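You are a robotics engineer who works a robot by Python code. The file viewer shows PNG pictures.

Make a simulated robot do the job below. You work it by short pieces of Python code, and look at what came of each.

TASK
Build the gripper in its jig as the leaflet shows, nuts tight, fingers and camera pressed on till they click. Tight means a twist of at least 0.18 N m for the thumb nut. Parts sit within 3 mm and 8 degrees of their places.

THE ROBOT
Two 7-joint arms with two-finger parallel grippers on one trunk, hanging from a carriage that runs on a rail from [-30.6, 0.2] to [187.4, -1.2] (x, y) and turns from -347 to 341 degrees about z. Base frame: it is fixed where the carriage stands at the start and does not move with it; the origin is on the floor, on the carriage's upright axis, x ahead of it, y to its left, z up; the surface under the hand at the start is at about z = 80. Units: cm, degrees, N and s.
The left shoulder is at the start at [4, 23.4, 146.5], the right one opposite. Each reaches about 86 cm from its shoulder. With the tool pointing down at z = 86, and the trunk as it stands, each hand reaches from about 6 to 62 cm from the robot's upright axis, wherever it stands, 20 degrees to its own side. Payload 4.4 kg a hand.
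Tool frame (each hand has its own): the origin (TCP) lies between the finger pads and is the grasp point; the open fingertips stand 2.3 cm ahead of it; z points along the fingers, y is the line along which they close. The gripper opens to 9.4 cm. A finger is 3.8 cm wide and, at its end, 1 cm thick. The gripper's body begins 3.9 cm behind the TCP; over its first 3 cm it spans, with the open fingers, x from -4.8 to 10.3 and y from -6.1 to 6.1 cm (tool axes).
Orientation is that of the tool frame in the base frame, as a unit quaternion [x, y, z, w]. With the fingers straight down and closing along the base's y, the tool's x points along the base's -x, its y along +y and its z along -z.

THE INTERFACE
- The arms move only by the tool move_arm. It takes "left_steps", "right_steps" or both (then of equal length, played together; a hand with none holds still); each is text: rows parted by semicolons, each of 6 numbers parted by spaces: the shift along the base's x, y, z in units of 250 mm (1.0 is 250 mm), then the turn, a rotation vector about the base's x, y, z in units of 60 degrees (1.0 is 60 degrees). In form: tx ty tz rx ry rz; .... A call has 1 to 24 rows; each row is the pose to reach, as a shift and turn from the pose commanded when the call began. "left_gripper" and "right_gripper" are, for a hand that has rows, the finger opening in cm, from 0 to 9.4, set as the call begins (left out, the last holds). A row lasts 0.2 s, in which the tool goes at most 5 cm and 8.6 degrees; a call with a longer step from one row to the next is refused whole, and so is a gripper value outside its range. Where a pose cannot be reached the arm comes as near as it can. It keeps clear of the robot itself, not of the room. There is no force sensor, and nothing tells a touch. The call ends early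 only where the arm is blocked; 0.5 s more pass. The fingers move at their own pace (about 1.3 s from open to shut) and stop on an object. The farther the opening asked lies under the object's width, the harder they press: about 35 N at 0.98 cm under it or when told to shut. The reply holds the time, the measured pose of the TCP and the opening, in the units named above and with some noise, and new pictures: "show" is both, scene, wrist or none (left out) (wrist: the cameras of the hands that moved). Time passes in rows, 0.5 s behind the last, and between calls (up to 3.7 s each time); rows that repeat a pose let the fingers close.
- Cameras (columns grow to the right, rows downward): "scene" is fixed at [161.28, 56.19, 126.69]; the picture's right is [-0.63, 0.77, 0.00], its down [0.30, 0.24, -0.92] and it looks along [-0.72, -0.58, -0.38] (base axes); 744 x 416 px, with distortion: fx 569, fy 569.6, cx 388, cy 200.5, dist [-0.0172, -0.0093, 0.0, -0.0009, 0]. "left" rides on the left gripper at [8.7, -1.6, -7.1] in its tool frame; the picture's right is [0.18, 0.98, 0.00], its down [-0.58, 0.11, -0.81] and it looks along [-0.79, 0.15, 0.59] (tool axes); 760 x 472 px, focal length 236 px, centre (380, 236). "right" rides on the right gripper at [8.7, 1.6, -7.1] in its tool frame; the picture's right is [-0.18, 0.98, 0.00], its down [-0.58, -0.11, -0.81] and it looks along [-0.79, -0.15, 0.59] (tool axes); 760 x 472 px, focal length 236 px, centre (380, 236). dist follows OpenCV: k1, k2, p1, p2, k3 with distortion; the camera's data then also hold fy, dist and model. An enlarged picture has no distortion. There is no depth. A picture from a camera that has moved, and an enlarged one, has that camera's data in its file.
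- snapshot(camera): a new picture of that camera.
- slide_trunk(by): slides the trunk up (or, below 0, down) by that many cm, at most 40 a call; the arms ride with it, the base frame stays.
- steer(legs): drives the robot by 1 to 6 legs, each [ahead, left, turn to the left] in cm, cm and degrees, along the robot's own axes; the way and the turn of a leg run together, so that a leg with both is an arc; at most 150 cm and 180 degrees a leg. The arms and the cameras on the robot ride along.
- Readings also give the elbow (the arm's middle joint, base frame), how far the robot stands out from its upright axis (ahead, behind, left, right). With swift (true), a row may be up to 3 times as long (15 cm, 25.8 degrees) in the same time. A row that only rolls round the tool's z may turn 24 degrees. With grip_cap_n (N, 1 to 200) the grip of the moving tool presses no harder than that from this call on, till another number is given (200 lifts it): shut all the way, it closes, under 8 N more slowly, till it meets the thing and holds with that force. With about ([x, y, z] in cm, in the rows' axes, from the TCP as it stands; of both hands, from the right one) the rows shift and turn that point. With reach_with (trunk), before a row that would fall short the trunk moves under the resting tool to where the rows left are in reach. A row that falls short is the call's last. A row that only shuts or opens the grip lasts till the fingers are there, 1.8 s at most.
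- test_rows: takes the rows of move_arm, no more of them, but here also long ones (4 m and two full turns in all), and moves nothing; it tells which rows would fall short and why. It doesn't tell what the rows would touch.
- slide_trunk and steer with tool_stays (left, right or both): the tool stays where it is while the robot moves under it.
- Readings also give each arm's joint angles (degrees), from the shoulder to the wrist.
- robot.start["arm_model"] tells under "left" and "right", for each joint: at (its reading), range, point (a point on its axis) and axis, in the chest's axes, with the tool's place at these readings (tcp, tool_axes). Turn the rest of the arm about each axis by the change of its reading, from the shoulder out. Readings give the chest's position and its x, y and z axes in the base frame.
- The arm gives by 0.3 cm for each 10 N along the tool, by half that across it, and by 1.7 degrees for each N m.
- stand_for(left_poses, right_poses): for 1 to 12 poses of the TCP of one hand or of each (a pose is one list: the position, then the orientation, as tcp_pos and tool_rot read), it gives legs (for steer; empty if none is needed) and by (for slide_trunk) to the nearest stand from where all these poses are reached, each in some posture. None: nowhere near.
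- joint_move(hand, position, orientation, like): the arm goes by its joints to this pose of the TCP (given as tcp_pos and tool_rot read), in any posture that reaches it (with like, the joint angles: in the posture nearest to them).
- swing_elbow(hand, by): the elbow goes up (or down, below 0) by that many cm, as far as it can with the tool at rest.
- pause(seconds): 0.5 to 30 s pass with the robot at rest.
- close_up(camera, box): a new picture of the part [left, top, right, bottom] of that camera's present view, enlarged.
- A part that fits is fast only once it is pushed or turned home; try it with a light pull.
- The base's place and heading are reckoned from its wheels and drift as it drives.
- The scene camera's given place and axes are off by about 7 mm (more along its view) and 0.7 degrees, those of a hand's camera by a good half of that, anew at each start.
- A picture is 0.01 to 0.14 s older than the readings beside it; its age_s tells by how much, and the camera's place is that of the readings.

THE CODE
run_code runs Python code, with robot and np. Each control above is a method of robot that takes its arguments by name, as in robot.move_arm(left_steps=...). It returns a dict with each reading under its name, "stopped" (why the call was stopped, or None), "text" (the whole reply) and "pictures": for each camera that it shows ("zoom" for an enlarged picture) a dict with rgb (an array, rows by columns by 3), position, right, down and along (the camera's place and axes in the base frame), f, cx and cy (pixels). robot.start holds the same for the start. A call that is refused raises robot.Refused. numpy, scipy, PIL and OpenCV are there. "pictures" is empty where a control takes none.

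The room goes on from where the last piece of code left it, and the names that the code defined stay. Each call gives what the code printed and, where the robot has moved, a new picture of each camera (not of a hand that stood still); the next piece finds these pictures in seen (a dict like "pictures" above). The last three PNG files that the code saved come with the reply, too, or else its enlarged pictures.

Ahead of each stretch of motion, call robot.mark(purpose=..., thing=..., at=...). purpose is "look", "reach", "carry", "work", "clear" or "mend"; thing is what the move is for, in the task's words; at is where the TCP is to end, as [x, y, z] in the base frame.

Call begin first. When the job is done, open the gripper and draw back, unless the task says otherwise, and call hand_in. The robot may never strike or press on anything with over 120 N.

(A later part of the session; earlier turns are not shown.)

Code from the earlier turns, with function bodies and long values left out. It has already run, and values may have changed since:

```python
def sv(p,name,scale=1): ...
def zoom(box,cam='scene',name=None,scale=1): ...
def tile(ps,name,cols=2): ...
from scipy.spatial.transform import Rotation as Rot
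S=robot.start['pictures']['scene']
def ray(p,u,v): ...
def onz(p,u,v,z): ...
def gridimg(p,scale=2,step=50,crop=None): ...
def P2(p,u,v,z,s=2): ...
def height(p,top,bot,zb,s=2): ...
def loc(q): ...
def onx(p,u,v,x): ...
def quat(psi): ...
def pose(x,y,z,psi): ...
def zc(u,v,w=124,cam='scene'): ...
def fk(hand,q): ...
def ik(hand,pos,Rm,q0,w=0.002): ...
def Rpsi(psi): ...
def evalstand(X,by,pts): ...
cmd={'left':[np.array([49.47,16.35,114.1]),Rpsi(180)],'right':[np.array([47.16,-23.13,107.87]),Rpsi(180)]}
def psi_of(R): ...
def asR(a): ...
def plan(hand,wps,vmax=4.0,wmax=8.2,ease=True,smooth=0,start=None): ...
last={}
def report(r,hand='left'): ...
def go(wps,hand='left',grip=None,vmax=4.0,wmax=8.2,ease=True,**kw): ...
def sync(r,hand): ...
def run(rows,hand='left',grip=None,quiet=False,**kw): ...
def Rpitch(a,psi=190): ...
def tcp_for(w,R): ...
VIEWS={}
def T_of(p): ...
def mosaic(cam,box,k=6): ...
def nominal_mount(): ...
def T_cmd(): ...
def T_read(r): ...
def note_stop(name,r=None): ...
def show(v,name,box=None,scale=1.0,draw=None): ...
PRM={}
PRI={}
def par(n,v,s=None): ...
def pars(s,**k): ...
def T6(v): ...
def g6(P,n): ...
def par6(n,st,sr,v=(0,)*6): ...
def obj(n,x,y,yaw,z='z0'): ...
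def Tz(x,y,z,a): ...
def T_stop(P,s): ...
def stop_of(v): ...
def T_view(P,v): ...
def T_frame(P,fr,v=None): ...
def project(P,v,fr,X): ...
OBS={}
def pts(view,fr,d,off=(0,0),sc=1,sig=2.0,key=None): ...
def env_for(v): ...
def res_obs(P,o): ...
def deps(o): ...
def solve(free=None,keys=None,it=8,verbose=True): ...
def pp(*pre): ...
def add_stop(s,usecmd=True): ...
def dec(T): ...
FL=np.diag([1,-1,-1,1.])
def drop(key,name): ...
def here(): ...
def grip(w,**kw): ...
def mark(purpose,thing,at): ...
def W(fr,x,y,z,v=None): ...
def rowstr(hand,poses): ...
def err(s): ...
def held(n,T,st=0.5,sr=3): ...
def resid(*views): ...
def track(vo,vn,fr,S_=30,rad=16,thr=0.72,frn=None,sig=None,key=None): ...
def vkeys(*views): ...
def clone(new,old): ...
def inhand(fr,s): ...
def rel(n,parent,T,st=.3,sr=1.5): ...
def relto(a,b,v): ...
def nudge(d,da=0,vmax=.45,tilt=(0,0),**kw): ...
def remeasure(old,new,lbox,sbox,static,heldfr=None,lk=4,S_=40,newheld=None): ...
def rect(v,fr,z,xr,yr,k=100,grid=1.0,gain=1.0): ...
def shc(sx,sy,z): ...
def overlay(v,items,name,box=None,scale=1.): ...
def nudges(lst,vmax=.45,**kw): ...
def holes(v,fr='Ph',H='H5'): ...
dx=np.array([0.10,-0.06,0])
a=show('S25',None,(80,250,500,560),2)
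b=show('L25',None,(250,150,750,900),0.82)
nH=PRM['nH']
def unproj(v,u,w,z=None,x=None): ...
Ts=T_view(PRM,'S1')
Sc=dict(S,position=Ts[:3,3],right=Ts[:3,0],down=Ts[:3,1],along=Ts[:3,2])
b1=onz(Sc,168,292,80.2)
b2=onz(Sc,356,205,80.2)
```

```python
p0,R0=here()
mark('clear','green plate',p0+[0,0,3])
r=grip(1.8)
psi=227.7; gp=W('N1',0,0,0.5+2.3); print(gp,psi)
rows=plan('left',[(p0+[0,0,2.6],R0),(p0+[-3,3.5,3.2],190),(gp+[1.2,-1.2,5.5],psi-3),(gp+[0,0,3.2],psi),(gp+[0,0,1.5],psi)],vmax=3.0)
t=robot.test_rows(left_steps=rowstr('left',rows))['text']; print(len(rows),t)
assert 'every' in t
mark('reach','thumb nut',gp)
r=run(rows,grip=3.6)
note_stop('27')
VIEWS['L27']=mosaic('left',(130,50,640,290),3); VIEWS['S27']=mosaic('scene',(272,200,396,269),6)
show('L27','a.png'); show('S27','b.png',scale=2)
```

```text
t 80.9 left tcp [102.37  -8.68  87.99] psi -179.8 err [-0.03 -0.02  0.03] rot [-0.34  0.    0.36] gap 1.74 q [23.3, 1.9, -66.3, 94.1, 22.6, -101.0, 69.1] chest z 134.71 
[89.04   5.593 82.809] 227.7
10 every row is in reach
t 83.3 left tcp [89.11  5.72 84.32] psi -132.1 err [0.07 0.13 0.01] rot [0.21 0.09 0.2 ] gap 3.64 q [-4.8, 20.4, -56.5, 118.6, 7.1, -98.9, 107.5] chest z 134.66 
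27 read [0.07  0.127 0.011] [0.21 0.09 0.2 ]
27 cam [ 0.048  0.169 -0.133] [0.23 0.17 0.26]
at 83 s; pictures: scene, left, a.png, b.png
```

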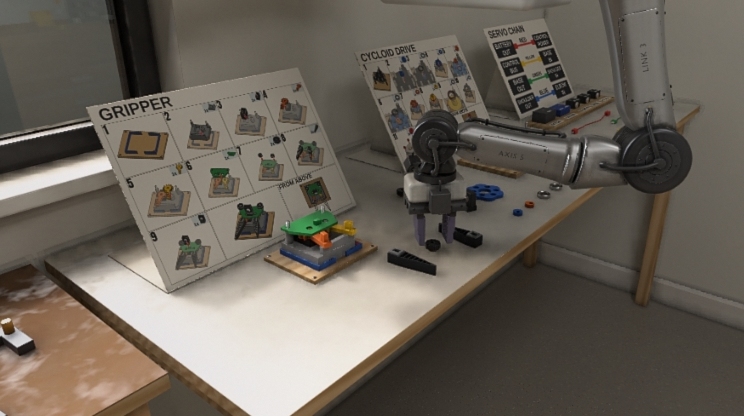

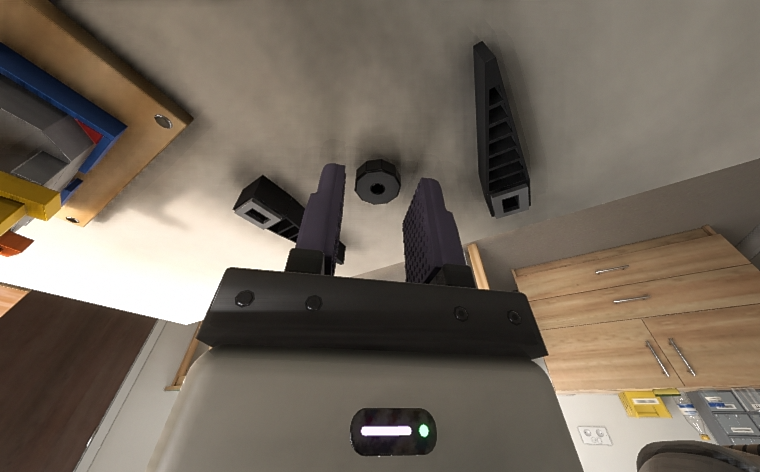

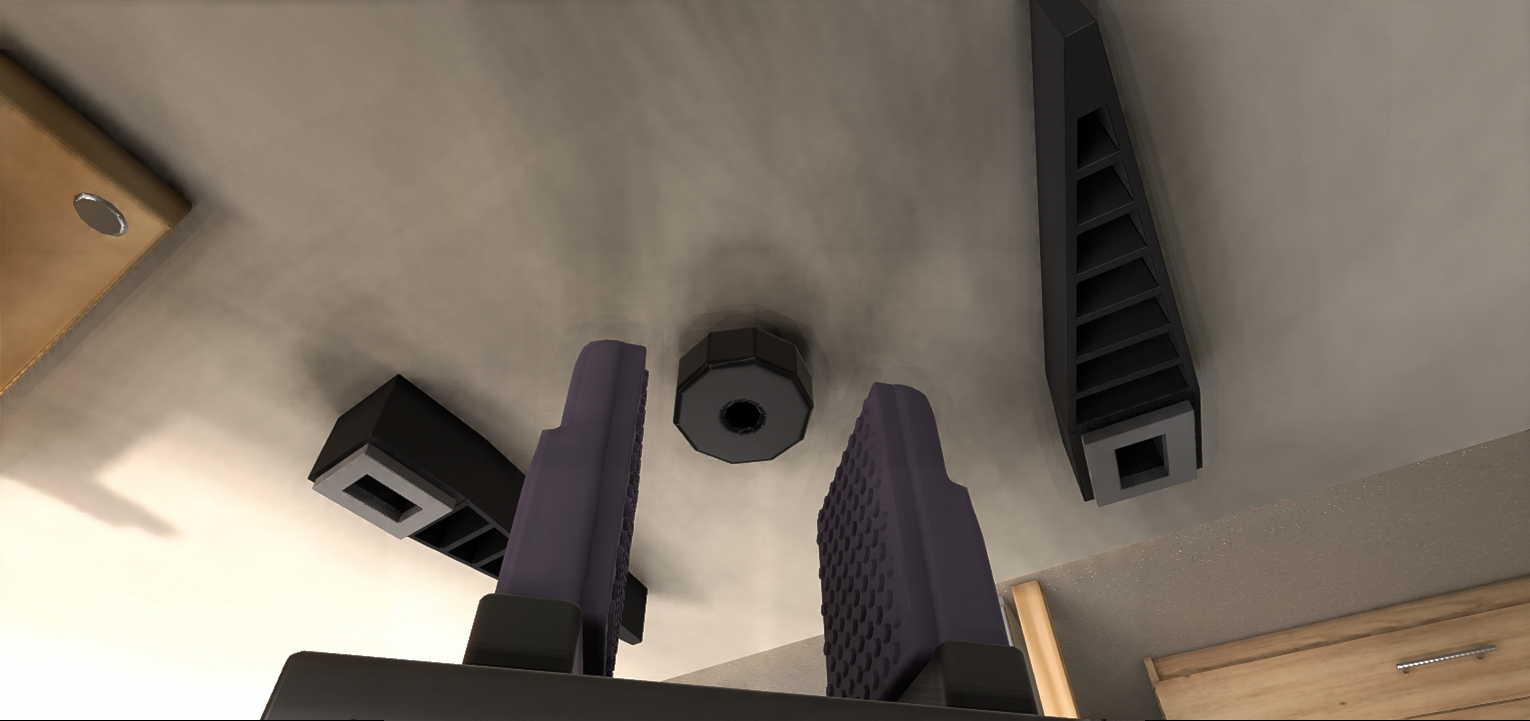

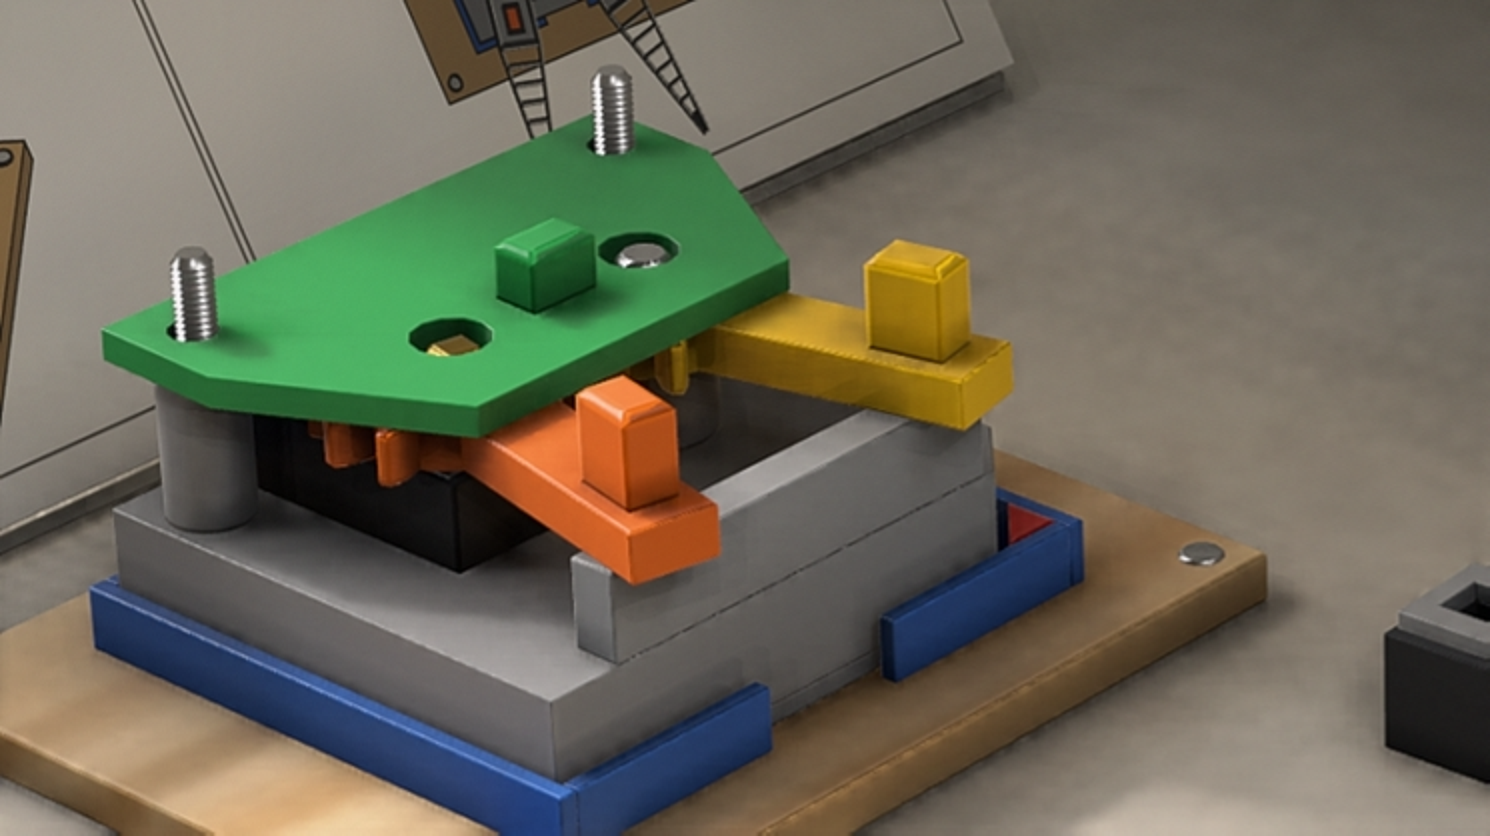

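```python
add_stop('27')
def newH(n): rel(n,'J',Tz(0,0,.8,0),.06,.3); PRI[n+'_2']=(0.005,.01); PRI[n+'_3']=(0,.04); PRI[n+'_4']=(0,.04)
newH('H6'); rel('P1','H6',Tz(0,0,4.45,0),.06,.5); PRI['P1_2']=(0,.15)
pts('L27','N1',{'0,0,nH':(743,416)},sig=1.2)
pts('L27','J',{'-jsx,jsy,jsz':(101,214),'-jbx,jby,jB':(171,227),'-jbx,jby,0':(192,207)},sig=1.3)
pts('L27','F1',{'fgx,-fgy,fgz':(313,488),'-fgx,-fgy,fgz':(368,444),'-fgx,fgy,fgz':(454,503),'fgx,fgy,fgz':(403,540),'-fbw,-fbl,0':(399,374)},sig=1.3)
pts('L27','F2',{'-fgx,fgy,fgz':(1082,433),'fgx,fgy,fgz':(1189,400),'fgx,-fgy,fgz':(1197,478),'-fgx,-fgy,fgz':(1100,506),'-ftw,fL,fh':(1066,39),'ftw,fL,fh':(1096,23)},sig=1.3)
pts('S27','H6',{'hW,hD,hH':(551,700),'hW,-hD,hH':(115,509),'hsx,hsy,hsz':(190,254),'-hsx,hsy,hsz':(611,72)},(0,0),2,sig=1.)
pts('S27','P1',{'pbx,pby,pT':(103,329),'pmx,pmy,pT':(209,377),'pfx,pfy,pT':(477,406),'-pfx,pfy,pT':(789,256),'-pmx,pmy,pT':(710,153),'pgx,pgy,pT':(451,337),'-pgx,pgy,pT':(638,251),'ppx,ppy1,pT':(533,313),'ppx,ppy0,pT':(497,297),'-ppx,ppy1,pT':(596,286)},(0,0),2,sig=1.)
solve(it=8,verbose=False); resid('L27','S27'); pp('N1','nH','H6','P1','F1','F2'); e,a=err('27'); d=inhand('N1','27')
gp=W('N1',0,0,0.5+2.3)
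tgt=gp-e*[.8,.8,0.5]; print(tgt)
assert np.linalg.norm((tgt-cmd['left'][0])[:2])<0.4
r=go([(tgt,227.6)],vmax=.8)
r=grip(0)
if 2.25<r['left_finger_gap']<2.7:
    pk=W('H6',PRM['hsx'],PRM['hsy'],PRM['hsz']+0.5+2.8); print(pk)
    rows=plan('left',[(tgt+[0,0,4],228),(tgt+[4,-4,8.6],233),(pk+[-2,2,1.6],248),(pk+[-.2,.2,0.7],250),(pk,250)],vmax=3.0)
    t=robot.test_rows(left_steps=rowstr('left',rows))['text']; print(len(rows),t)
    assert 'every' in t
    mark('carry','thumb nut',pk)
    r=run(rows)
    note_stop('28')
    VIEWS['L28']=mosaic('left',(200,90,580,290),4); VIEWS['S28']=mosaic('scene',(240,160,364,275),6)
    show('L28','a.png'); show('S28','b.png',scale=1.8)
```

```text
L27 N1 p rms 0.47 med 0.35 []
L27 J p rms 1.64 med 0.56 [('-jbx,jby,0', [1.0, -4.0])]
L27 F1 p rms 3.39 med 0.83 [('-fgx,-fgy,fgz', [-2.0, 8.0]), ('-fgx,fgy,fgz', [1.0, 7.0])]
L27 F2 p rms 3.90 med 0.97 [('-fgx,fgy,fgz', [3.0, 10.0]), ('fgx,fgy,fgz', [4.0, 8.0])]
S27 H6 p rms 0.54 med 0.40 []
S27 P1 p rms 0.73 med 0.42 []
N1_x=88.988(0.037)  N1_y=5.568(0.035)  N1_a=0.000(30.000)
nH=1.451(0.023)
H6_0=0.039(0.025)  H6_1=-0.057(0.028)  H6_2=0.004(0.010)  H6_3=0.004(0.039)  H6_4=-0.000(0.039)  H6_5=0.012(0.154)
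P1_0=0.044(0.041)  P1_1=-0.049(0.045)  P1_2=-0.037(0.034)  P1_3=-0.504(0.320)  P1_4=-0.120(0.211)  P1_5=-0.125(0.269)
F1_x=96.080(0.025)  F1_y=3.210(0.024)  F1_a=2.188(0.183)
F2_x=82.821(0.040)  F2_y=10.012(0.035)  F2_a=176.736(0.124)
27 true [89.063  5.679 84.364] psi -132.11 true-cmd [0.024 0.086 0.055] [0.16 0.1  0.19]
N1 in hand [  0.137   0.031  -4.36    0.03   -0.234 132.114]
[88.969  5.499 82.776]
t 84.3 left tcp [89.01  5.35 82.71] psi -132.1 err [ 0.04 -0.15 -0.07] rot [0.21 0.09 0.3 ] gap 3.64 q [-5.1, 20.1, -56.7, 115.9, 6.6, -96.4, 107.2] chest z 134.66 
t 85.0 left tcp [89.01  5.36 82.71] psi -132.1 err [ 0.04 -0.14 -0.07] rot [0.21 0.09 0.3 ] gap 2.45 q [-5.1, 20.1, -56.7, 115.9, 6.6, -96.4, 107.2] chest z 134.66 
[106.361 -11.426  90.24 ]
12 every row is in reach
t 88.0 left tcp [106.31 -11.53  90.05] psi -110.1 err [-0.05 -0.1  -0.19] rot [ 0.09  0.07 -0.11] gap 2.45 q [19.9, -8.6, -53.6, 86.6, 11.4, -105.0, 126.0] chest z 134.67 
28 read [-0.051 -0.104 -0.19 ] [ 0.09  0.07 -0.11]
28 cam [-0.152 -0.024 -0.282] [-0.06  0.06 -0.  ]
at 88 s; pictures: scene, left, a.png, b.png
```

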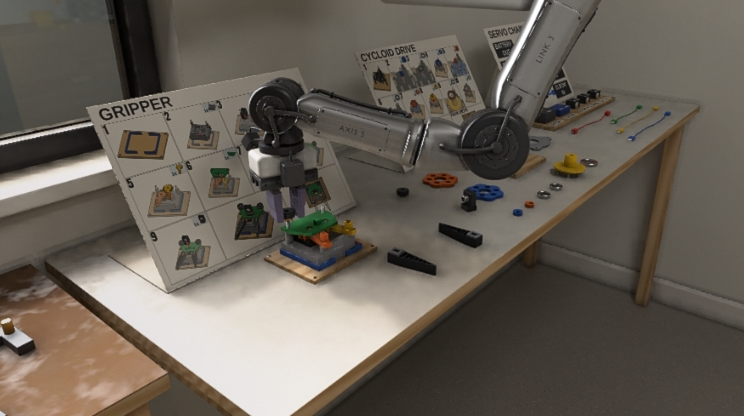

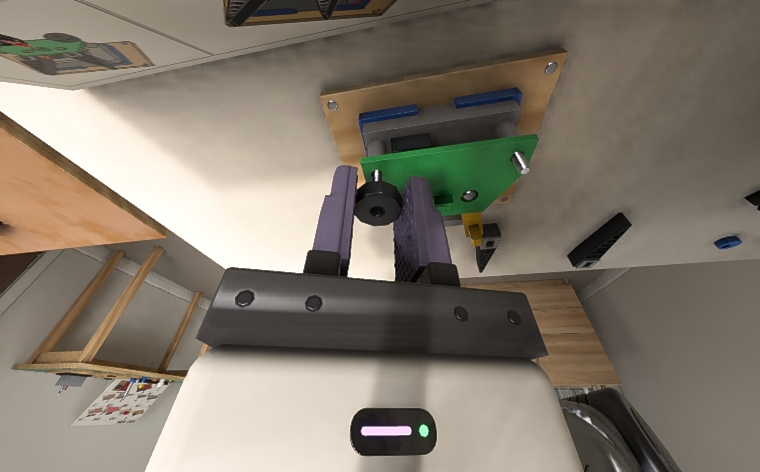

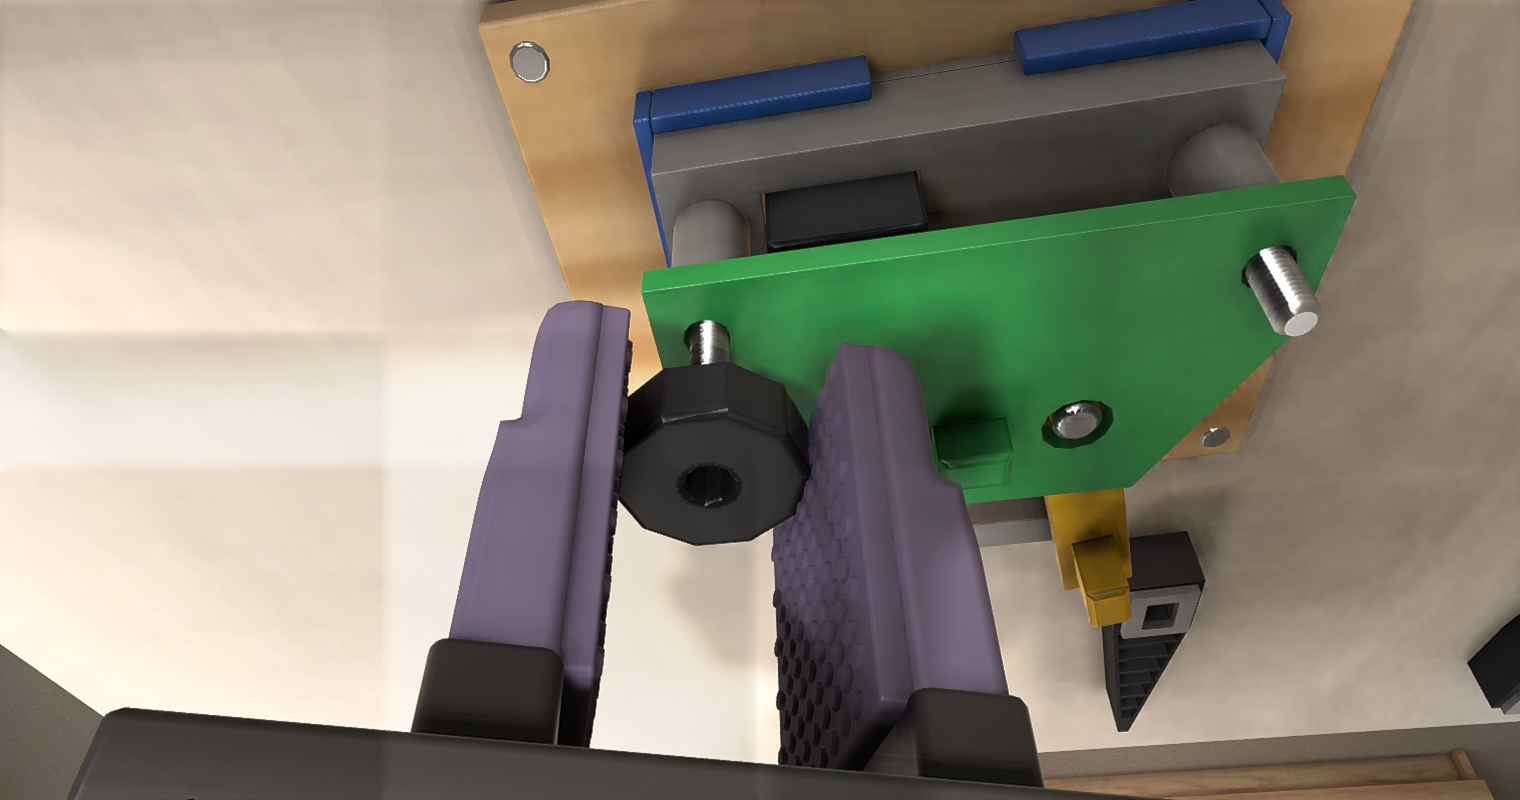

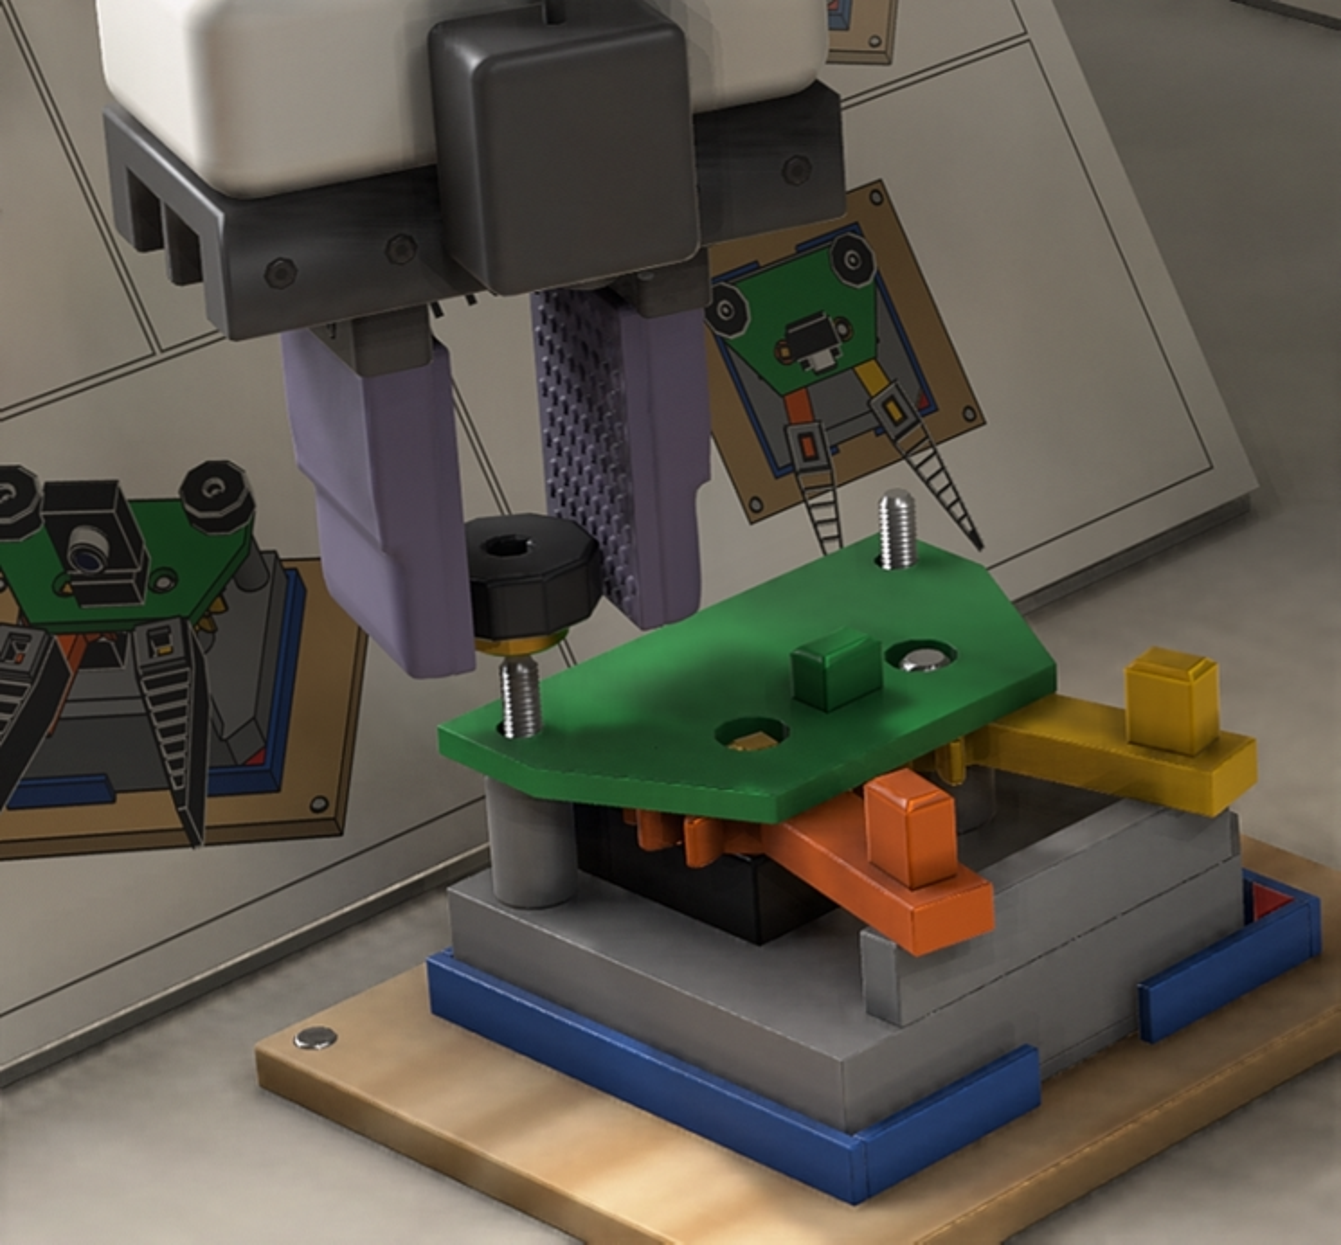

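```python
for n in ('-fgx,-fgy,fgz','-fgx,fgy,fgz'): drop(('L27','F1','p'),n)
for n in ('-fgx,fgy,fgz','fgx,fgy,fgz'): drop(('L27','F2','p'),n)
drop(('L5','F1','p'),'fgx,-fgy,fgz')
add_stop('28'); held('Nh',FL@Tz(0,0,-2.75,0),.15,.01)
pts('L28','J',{'jsx,-jsy,jsz':(530,62),'-jsx,jsy,jsz':(1215,437),'jW,-jD,jH':(633,123),'jW,-jD,jB':(636,93),'-jW,-jD,jH':(1291,17),'-jbx,jby,jB':(1237,453)},sig=1.3)
pts('L28','H6',{'hW,-hD,hH':(653,176),'-hW,-hD,hH':(1285,77),'-hsx,hsy,hsz':(1301,323),'hix,hiy,hiz':(1078,423)},sig=1.3)
pts('L28','P1',{'pbx,pby,pT':(643,293),'pbx,pby,0':(644,271),'-pbx,pby,pT':(1356,196),'-pbx,pby,0':(1345,175),'-pfx,pfy,pT':(1131,487)},sig=1.3)
pts('L28','Nh',{'0,0,nH':(711,485)},sig=1.)
pts('S28','Nh',{'0,0,nH':(508,544)},(0,0),1.8,sig=.8)
pts('S28','H6',{'hW,hD,hH':(843,1060),'hW,-hD,hH':(448,889),'-hsx,hsy,hsz':(896,494)},(0,0),1.8,sig=1.)
pts('S28','tool',{'-td,-te2,tg':(280,272),'-td,-te1,tg':(400,248),'-td,te2,tg':(796,170)},(0,0),1.8,sig=1.)
solve(it=8,verbose=False); resid('L28','S28'); pp('Nh','H6','P1','nH','mnt'); err('28')
stud=W('H6',PRM['hsx'],PRM['hsy'],PRM['hsz']); nut=W('Nh',0,0,0,'L28'); print('stud',stud,'nut',nut,'d',stud-nut,'plate top',W('P1',4,-3.2,PRM['pT']))
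```

```text
L28 J p rms 0.78 med 0.59 []
L28 H6 p rms 0.78 med 0.72 []
L28 P1 p rms 0.94 med 0.40 []
L28 Nh p rms 0.02 med 0.02 []
S28 Nh p rms 0.02 med 0.02 []
S28 H6 p rms 0.22 med 0.11 []
S28 tool p rms 0.33 med 0.28 []
Nh_0=0.033(0.023)  Nh_1=-0.011(0.012)  Nh_2=-0.001(0.045)  Nh_3=0.000(0.010)  Nh_4=0.000(0.010)  Nh_5=0.000(0.010)
H6_0=0.034(0.011)  H6_1=-0.061(0.012)  H6_2=0.002(0.008)  H6_3=0.004(0.039)  H6_4=-0.008(0.038)  H6_5=0.125(0.098)
P1_0=0.031(0.011)  P1_1=-0.059(0.016)  P1_2=-0.044(0.017)  P1_3=-1.022(0.236)  P1_4=-0.041(0.149)  P1_5=-0.163(0.145)
nH=1.448(0.023)
mnt_0=0.184(0.009)  mnt_1=-0.196(0.030)  mnt_2=-0.380(0.027)  mnt_3=0.247(0.038)  mnt_4=-0.246(0.050)  mnt_5=-0.240(0.036)
28 true [106.314 -11.481  90.094] psi -110.10 true-cmd [-0.047 -0.055 -0.147] [ 0.02  0.01 -0.1 ]
stud [106.359 -11.423  86.938] nut [106.292 -11.507  87.343] d [ 0.067  0.084 -0.405] plate top [106.372 -11.49   85.75 ]
at 88 s; pictures: none, as the robot has not moved
```

```python
dx=np.array([0.06,0.075,0])
mark('carry','thumb nut',cmd['left'][0]+dx-[0,0,.95])
r=nudges([(dx+[0,0,-.15],0),(dx+[0,0,-.95],0)],vmax=.3)
remeasure('28','29',(200,90,580,290),(240,160,364,275),['J','H6','P1'],'Nh',newheld='Nh29'); pp('Nh29')
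nut=W('Nh29',0,0,0,'L29'); print('nut-stud',nut-stud)
show('S29','a.png',(140,220,440,470),3)
```

```text
t 89.2 left tcp [106.34 -11.56  89.24] psi -109.5 err [-0.08 -0.21 -0.05] rot [0.   0.   0.46] gap 2.45 q [19.6, -8.6, -53.4, 85.4, 11.0, -103.7, 126.1] chest z 134.67 
29 read [-0.081 -0.209 -0.05 ] [0.   0.   0.46]
29 cam [-0.071 -0.04  -0.108] [ 0.08 -0.01  0.44]
track L28 L29 J 5 of 6
track L28 L29 H6 4 of 4
track L28 L29 P1 5 of 5
track L28 L29 Nh 1 of 1
track S28 S29 tool 3 of 3
track S28 S29 Nh 1 of 1
L29 J p rms 0.92 med 0.77 []
L29 H6 p rms 0.73 med 0.57 []
L29 P1 p rms 0.93 med 0.80 []
L29 Nh29 p rms 0.03 med 0.02 []
S29 tool p rms 0.33 med 0.24 []
S29 Nh29 p rms 0.03 med 0.03 []
29 true [106.364 -11.436  89.292] psi -109.65 true-cmd [-0.057 -0.086  0.002] [ 0.03 -0.04  0.35]
Nh29_0=0.035(0.054)  Nh29_1=-0.012(0.051)  Nh29_2=0.001(0.019)  Nh29_3=0.000(1.972)  Nh29_4=0.001(1.972)  Nh29_5=-0.000(2.000)
nut-stud [-0.015 -0.041 -0.395]
at 89 s; pictures: scene, left, a.png
```

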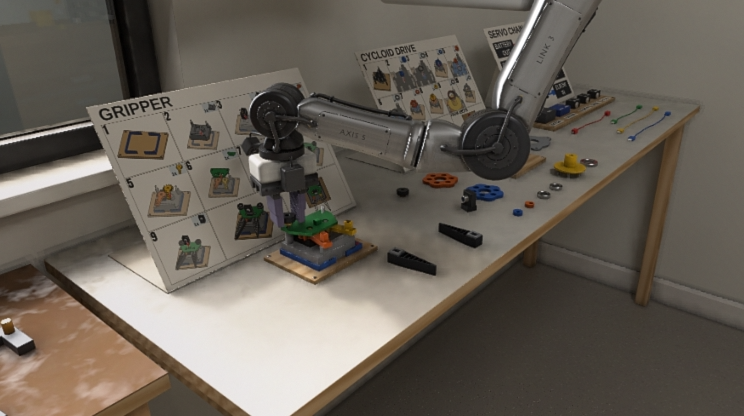

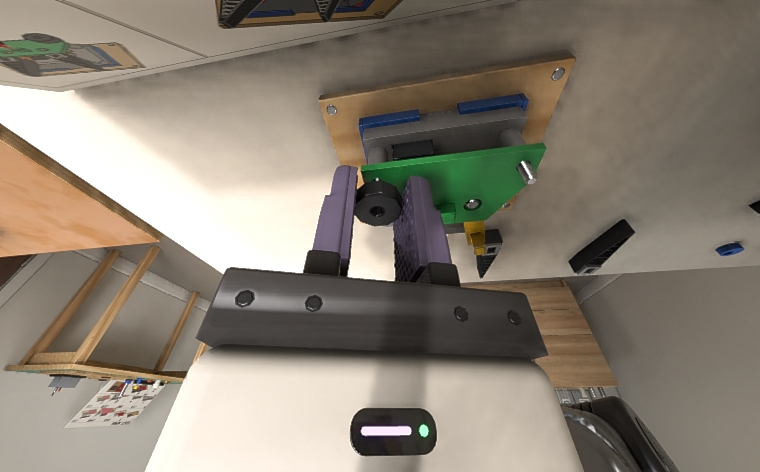

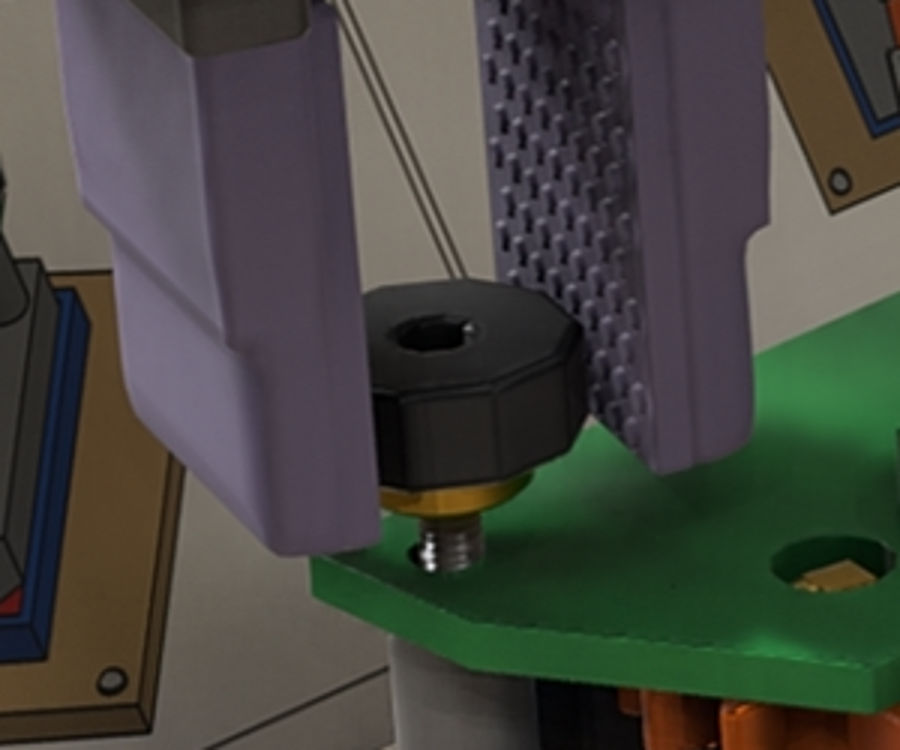

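```python
mark('work','thumb nut',cmd['left'][0]+[0,0.03,-.3])
r=nudge([0.01,0.03,-0.3],vmax=.2)
remeasure('28','30',(200,90,580,290),(240,160,364,275),['J','H6','P1'],'Nh',newheld='Nh30'); pp('Nh30')
nut=W('Nh30',0,0,0,'L30'); print('nut-stud',nut-stud)
show('S30','a.png',(140,220,440,470),2)
```

```text
t 90.1 left tcp [106.48 -11.36  88.89] psi -109.7 err [ 0.05 -0.04 -0.1 ] rot [-0.13  0.19  0.3 ] gap 2.45 q [19.6, -8.5, -53.3, 85.0, 11.1, -103.3, 125.9] chest z 134.67 
30 read [ 0.049 -0.039 -0.1  ] [-0.13  0.19  0.3 ]
30 cam [-0.077 -0.025 -0.119] [-0.12  0.04  0.38]
track L28 L30 J 4 of 6
track L28 L30 H6 4 of 4
track L28 L30 P1 4 of 5
track L28 L30 Nh 1 of 1
track S28 S30 tool 3 of 3
track S28 S30 Nh 1 of 1
L30 J p rms 3.76 med 2.11 [('jsx,-jsy,jsz', [0.0, 7.0]), ('jW,-jD,jH', [0.0, 5.0]), ('jW,-jD,jB', [1.0, 5.0])]
L30 H6 p rms 1.54 med 0.90 [('hW,-hD,hH', [-4.0, -1.0])]
L30 P1 p rms 10.27 med 5.98 [('pbx,pby,pT', [-8.0, -25.0]), ('-pbx,pby,pT', [4.0, -9.0]), ('-pbx,pby,0', [1.0, -8.0])]
L30 Nh30 p rms 0.11 med 0.11 []
S30 tool p rms 0.18 med 0.13 []
S30 Nh30 p rms 0.14 med 0.14 []
30 true [106.334 -11.423  88.967] psi -109.65 true-cmd [-0.096 -0.102 -0.024] [-0.01  0.01  0.35]
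Nh30_0=0.029(0.054)  Nh30_1=-0.014(0.051)  Nh30_2=-0.005(0.019)  Nh30_3=0.003(1.972)  Nh30_4=-0.005(1.972)  Nh30_5=-0.000(2.000)
nut-stud [-0.048 -0.022 -0.726]
at 90 s; pictures: scene, a.png
```

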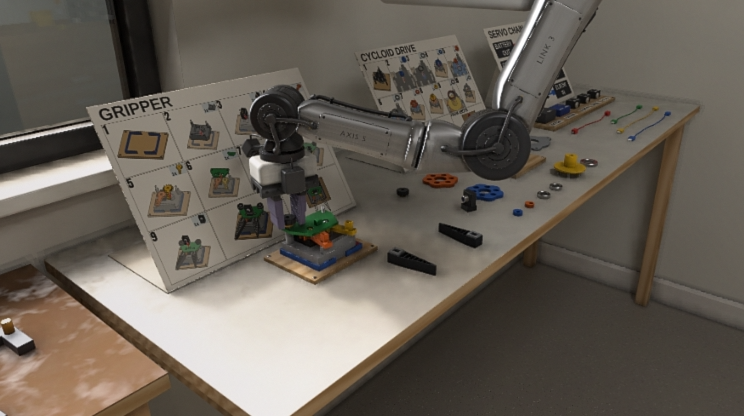

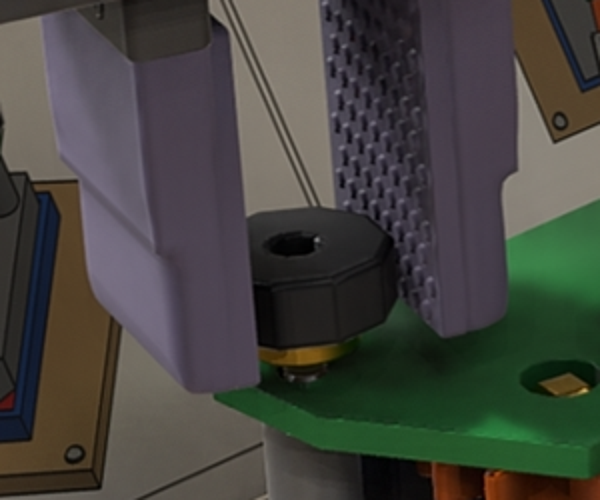

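```python
for k in vkeys('L29','S29','L30','S30'): OBS.pop(k)
r=nudge([0.03,0.02,-0.33],vmax=.2)
def nutstate(new,ref='28',fr='Nh',box=(240,160,364,275)):
    note_stop(new); add_stop(new); VIEWS['S'+new]=mosaic('scene',box,6); clone(fr+new,fr)
    for i in range(6): PRI[fr+new+'_%d'%i]=(PRM[fr+'_%d'%i],[.01,.01,.3,.01,.01,.01][i])
    track('S'+ref,'S'+new,'tool',S_=25); track('S'+ref,'S'+new,fr,frn=fr+new,S_=25,rad=20)
    solve(free=['st'+new,fr+new],keys=vkeys('S'+new),verbose=False); err(new)
    n=W(fr+new,0,0,0,'S'+new); print('nut-stud',n-stud,'in hand dz %.3f'%PRM[fr+new+'_2'])
    for k in vkeys('S'+new): OBS.pop(k)
nutstate('31')
show('S31','a.png',(140,220,440,470),2.5)
```

```text
t 90.7 left tcp [106.49 -11.37  88.88] psi -109.7 err [ 0.03 -0.07  0.22] rot [0.12 0.23 0.3 ] gap 2.45 q [19.5, -8.5, -53.3, 84.9, 11.0, -103.3, 125.8] chest z 134.69 
31 read [ 0.029 -0.069  0.22 ] [0.12 0.23 0.3 ]
31 cam [-0.1   -0.049  0.199] [-0.06  0.07  0.38]
track S28 S31 tool 3 of 3
track S28 S31 Nh 1 of 1
31 true [106.368 -11.363  88.945] psi -109.77 true-cmd [-0.093 -0.062  0.285] [0.03 0.08 0.23]
nut-stud [-0.017  0.033 -0.734] in hand dz 0.009
at 91 s; pictures: scene, a.png
```

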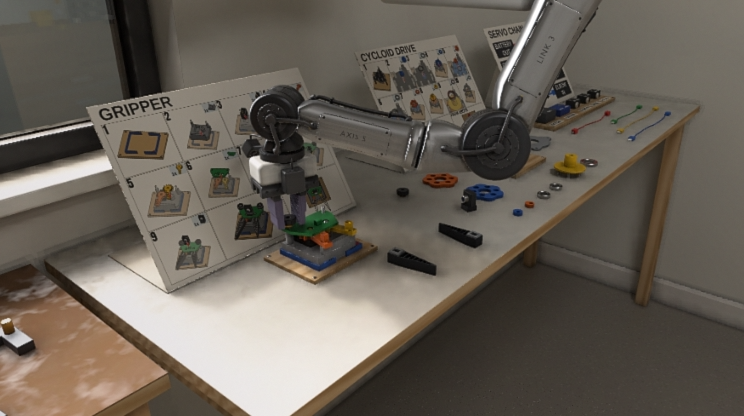

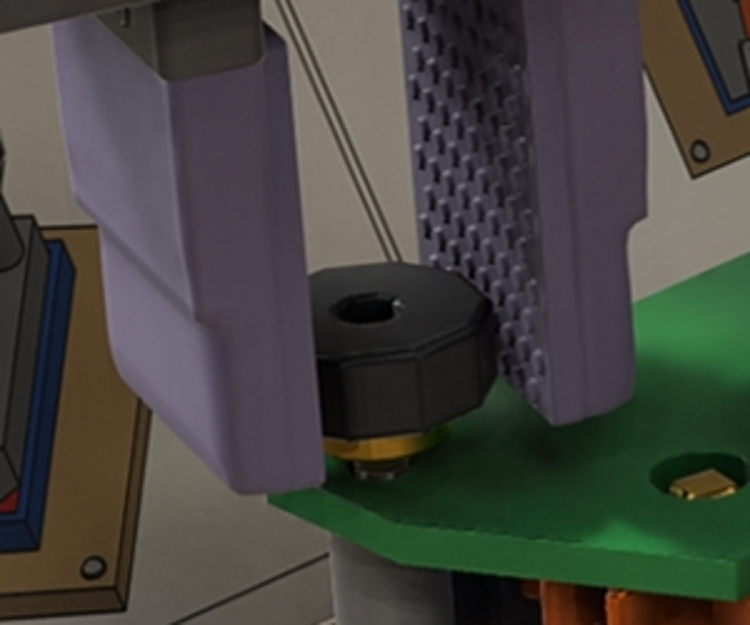

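```python
def roll_rows(da,dz=0,step=22,dxy=(0,0)):
    p0,R0=here(); n=int(np.ceil(abs(da)/step+0.9)) if abs(da)>step else 1
    w=np.ones(n)
    if n>2: w[0]=.6; w[-1]=.5
    s=np.cumsum(w)/w.sum()
    return [(p0+np.array([dxy[0],dxy[1],dz])*k,Rot.from_euler('z',da*k,degrees=True).as_matrix()@R0) for k in s]
rows=roll_rows(-324,0,step=21)
t=robot.test_rows(left_steps=rowstr('left',rows))['text']; print(len(rows),t)
assert 'every' in t
mark('work','thumb nut',cmd['left'][0])
r=run(rows)
note_stop('32'); add_stop('32')
VIEWS['S32']=mosaic('scene',(240,160,364,275),6); VIEWS['L32']=mosaic('left',(200,90,580,290),4)
show('S32','a.png',scale=1.8); show('L32','b.png')
```

```text
17 every row is in reach
t 94.5 left tcp [106.48 -11.47  88.9 ] psi -73.7 err [ 0.02 -0.17  0.24] rot [-0.02  0.16  0.26] gap 2.45 q [67.5, -3.3, -115.0, 84.7, 67.8, -66.2, -156.0] chest z 134.78 
32 read [ 0.019 -0.169  0.24 ] [-0.02  0.16  0.26]
32 cam [-0.057 -0.084  0.218] [-0.02  0.02  0.26]
at 94 s; pictures: scene, left, a.png, b.png
```

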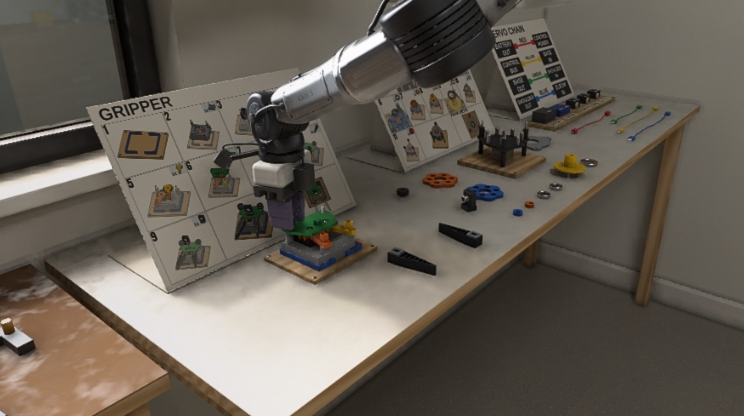

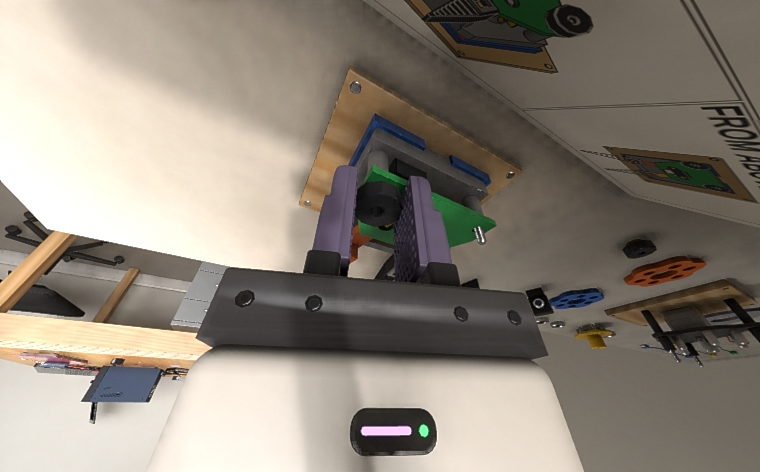

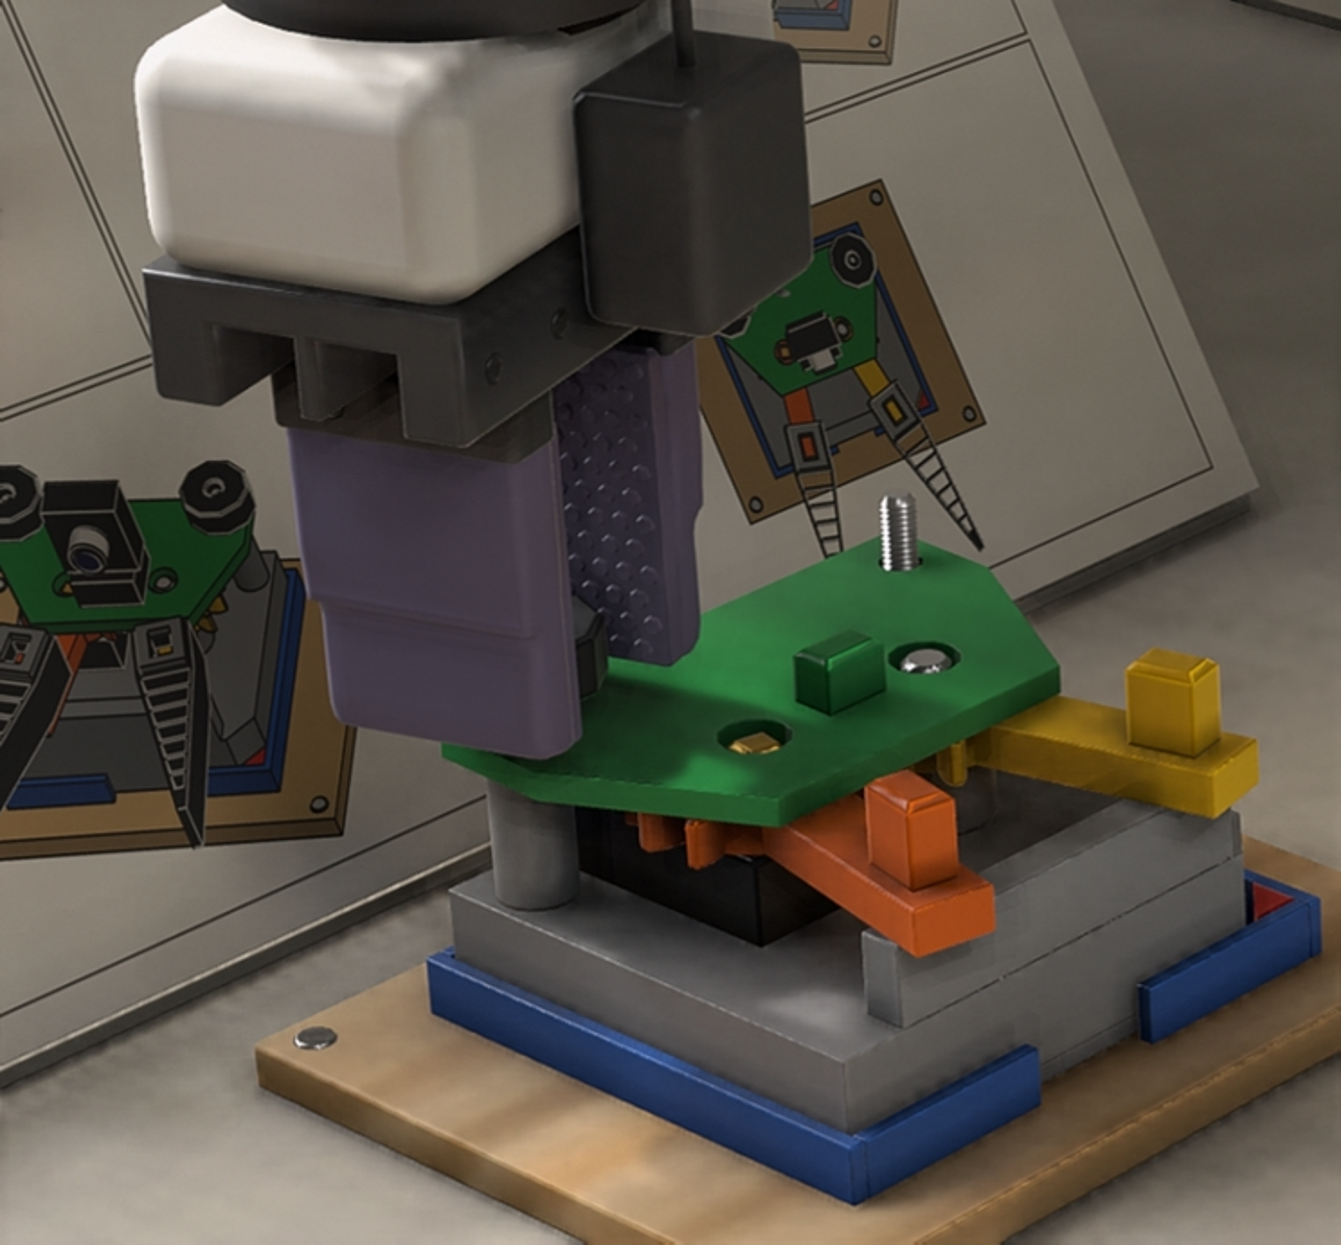

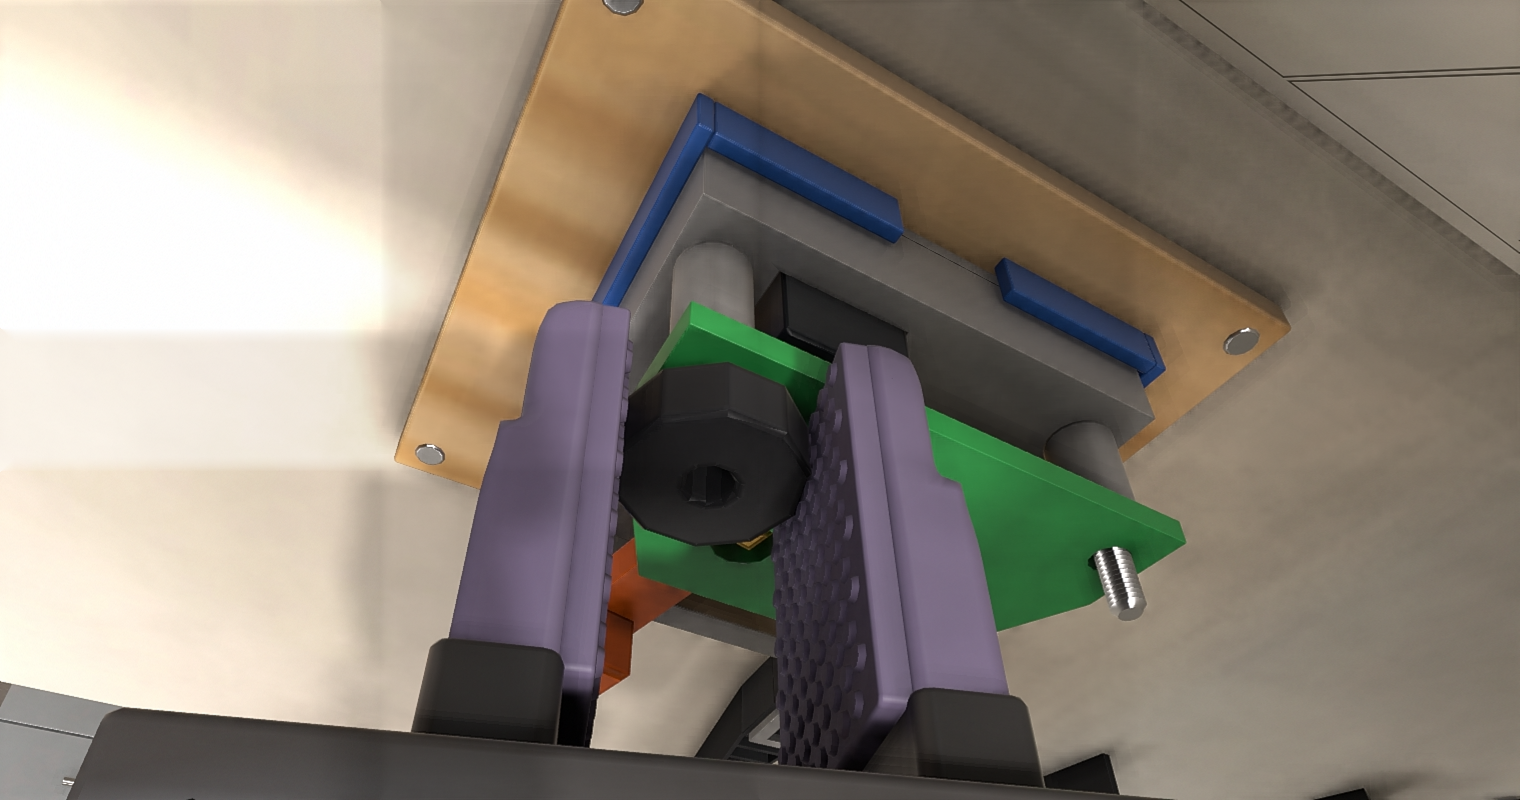

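```python
newH('H7')
pts('L32','J',{'jsx,jsy,jsz':(429,454),'-jsx,-jsy,jsz':(1242,341),'jbx,jby,jB':(394,461),'-jbx,-jby,jB':(1291,329),'jW,-jD,jH':(699,125),'jW,-jD,jB':(700,92),'-jW,-jD,jH':(1166,368)},sig=1.3)
pts('L32','world',{'f3x,f3y,f3z':(1282,76),'f2x,f2y,f2z':(1288,81)},sig=1.5)
pts('L32','H7',{'hW,-hD,hH':(703,194),'-hW,-hD,hH':(1155,419),'-hsx,hsy,hsz':(1131,611)},sig=1.3)
pts('S32','H7',{'hW,hD,hH':(845,1062),'hW,-hD,hH':(450,890),'-hsx,hsy,hsz':(898,495)},(0,0),1.8,sig=1.)
pts('S32','tool',{'-td,-te2,tg':(492,368),'-td,-te1,tg':(559,324)},(0,0),1.8,sig=1.)
solve(free=['st32','H7'],keys=vkeys('L32','S32')); err('32'); pp('H7')
print('nut-stud',W('Nh',0,0,0,'L32')-stud, project(PRM,'L32','Nh',[0,0,PRM['nH']]))
```

```text
L32 J p rms 3.79 med 2.94 [('jsx,jsy,jsz', [4.0, 5.0]), ('jbx,jby,jB', [4.0, 5.0]), ('jW,-jD,jH', [-7.0, 2.0]), ('jW,-jD,jB', [-7.0, 3.0])]
L32 world p rms 3.20 med 2.05 [('f3x,f3y,f3z', [1.0, -6.0])]
L32 H7 p rms 1.78 med 1.67 []
S32 H7 p rms 0.78 med 0.52 []
S32 tool p rms 1.24 med 1.01 []
32 true [106.328 -11.458  88.849] psi -73.39 true-cmd [-0.133 -0.158  0.188] [-0.01  0.09  0.61]
H7_0=0.027(0.015)  H7_1=-0.020(0.014)  H7_2=-0.003(0.009)  H7_3=0.011(0.039)  H7_4=0.012(0.039)  H7_5=-0.221(0.126)
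nut-stud [-0.037 -0.071 -0.84 ] [711.479 485.512]
at 94 s; pictures: none, as the robot has not moved
```

```python
OBS.pop(('L32','world','p'))
solve(free=['st32','H7'],keys=vkeys('L32','S32'),it=20); err('32'); pp('H7')
print('nut-stud',W('Nh',0,0,0,'L32')-stud)
print(project(PRM,'L32','world',[[PRM['f3x'],PRM['f3y'],PRM['f3z']],[PRM['f2x'],PRM['f2y'],PRM['f2z']]]))
```

```text
L32 J p rms 4.13 med 2.91 [('jsx,jsy,jsz', [3.0, 5.0]), ('jbx,jby,jB', [3.0, 5.0]), ('jW,-jD,jH', [-9.0, 1.0]), ('jW,-jD,jB', [-8.0, 2.0])]
L32 H7 p rms 2.06 med 1.30 [('hW,-hD,hH', [-3.0, 1.0])]
S32 H7 p rms 0.83 med 0.59 []
S32 tool p rms 1.19 med 1.11 []
32 true [106.309 -11.453  88.841] psi -73.46 true-cmd [-0.152 -0.152  0.18 ] [-0.    0.12  0.54]
H7_0=0.023(0.016)  H7_1=-0.017(0.015)  H7_2=-0.002(0.009)  H7_3=0.009(0.039)  H7_4=0.012(0.039)  H7_5=-0.240(0.130)
nut-stud [-0.057 -0.066 -0.848]
[[1283.011   69.286]
 [1286.813   77.069]]
at 94 s; pictures: none, as the robot has not moved
```

```python
def loose(s,st=.15,sr=.3,sy=1.5):
    for i in range(6): PRI['st%s_%d'%(s,i)]=(PRI['st%s_%d'%(s,i)][0],[st,st,st,sr,sr,sy][i])
loose('32'); OBS.pop(('S32','tool','p'))
solve(free=['st32','H7'],keys=vkeys('L32','S32'),it=20); err('32'); pp('H7')
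print('nut-stud',W('Nh',0,0,0,'L32')-stud, robot.snapshot(camera='left')['pictures']['left']['age_s'])
print(project(PRM,'S32','tool',[[-PRM['td'],-PRM['te2'],PRM['tg']],[-PRM['td'],-PRM['te1'],PRM['tg']]])*1.8)
```

```text
L32 J p rms 0.75 med 0.57 []
L32 H7 p rms 1.14 med 0.60 []
S32 H7 p rms 0.17 med 0.18 []
32 true [106.419 -11.378  88.854] psi -72.55 true-cmd [-0.042 -0.077  0.194] [0.   0.45 1.45]
H7_0=0.047(0.015)  H7_1=0.002(0.015)  H7_2=0.006(0.009)  H7_3=0.002(0.039)  H7_4=0.004(0.039)  H7_5=0.079(0.118)
nut-stud [ 0.038  0.01  -0.835] 0.102
[[495.299 369.799]
 [560.549 324.631]]
at 94 s; pictures: none, as the robot has not moved
```

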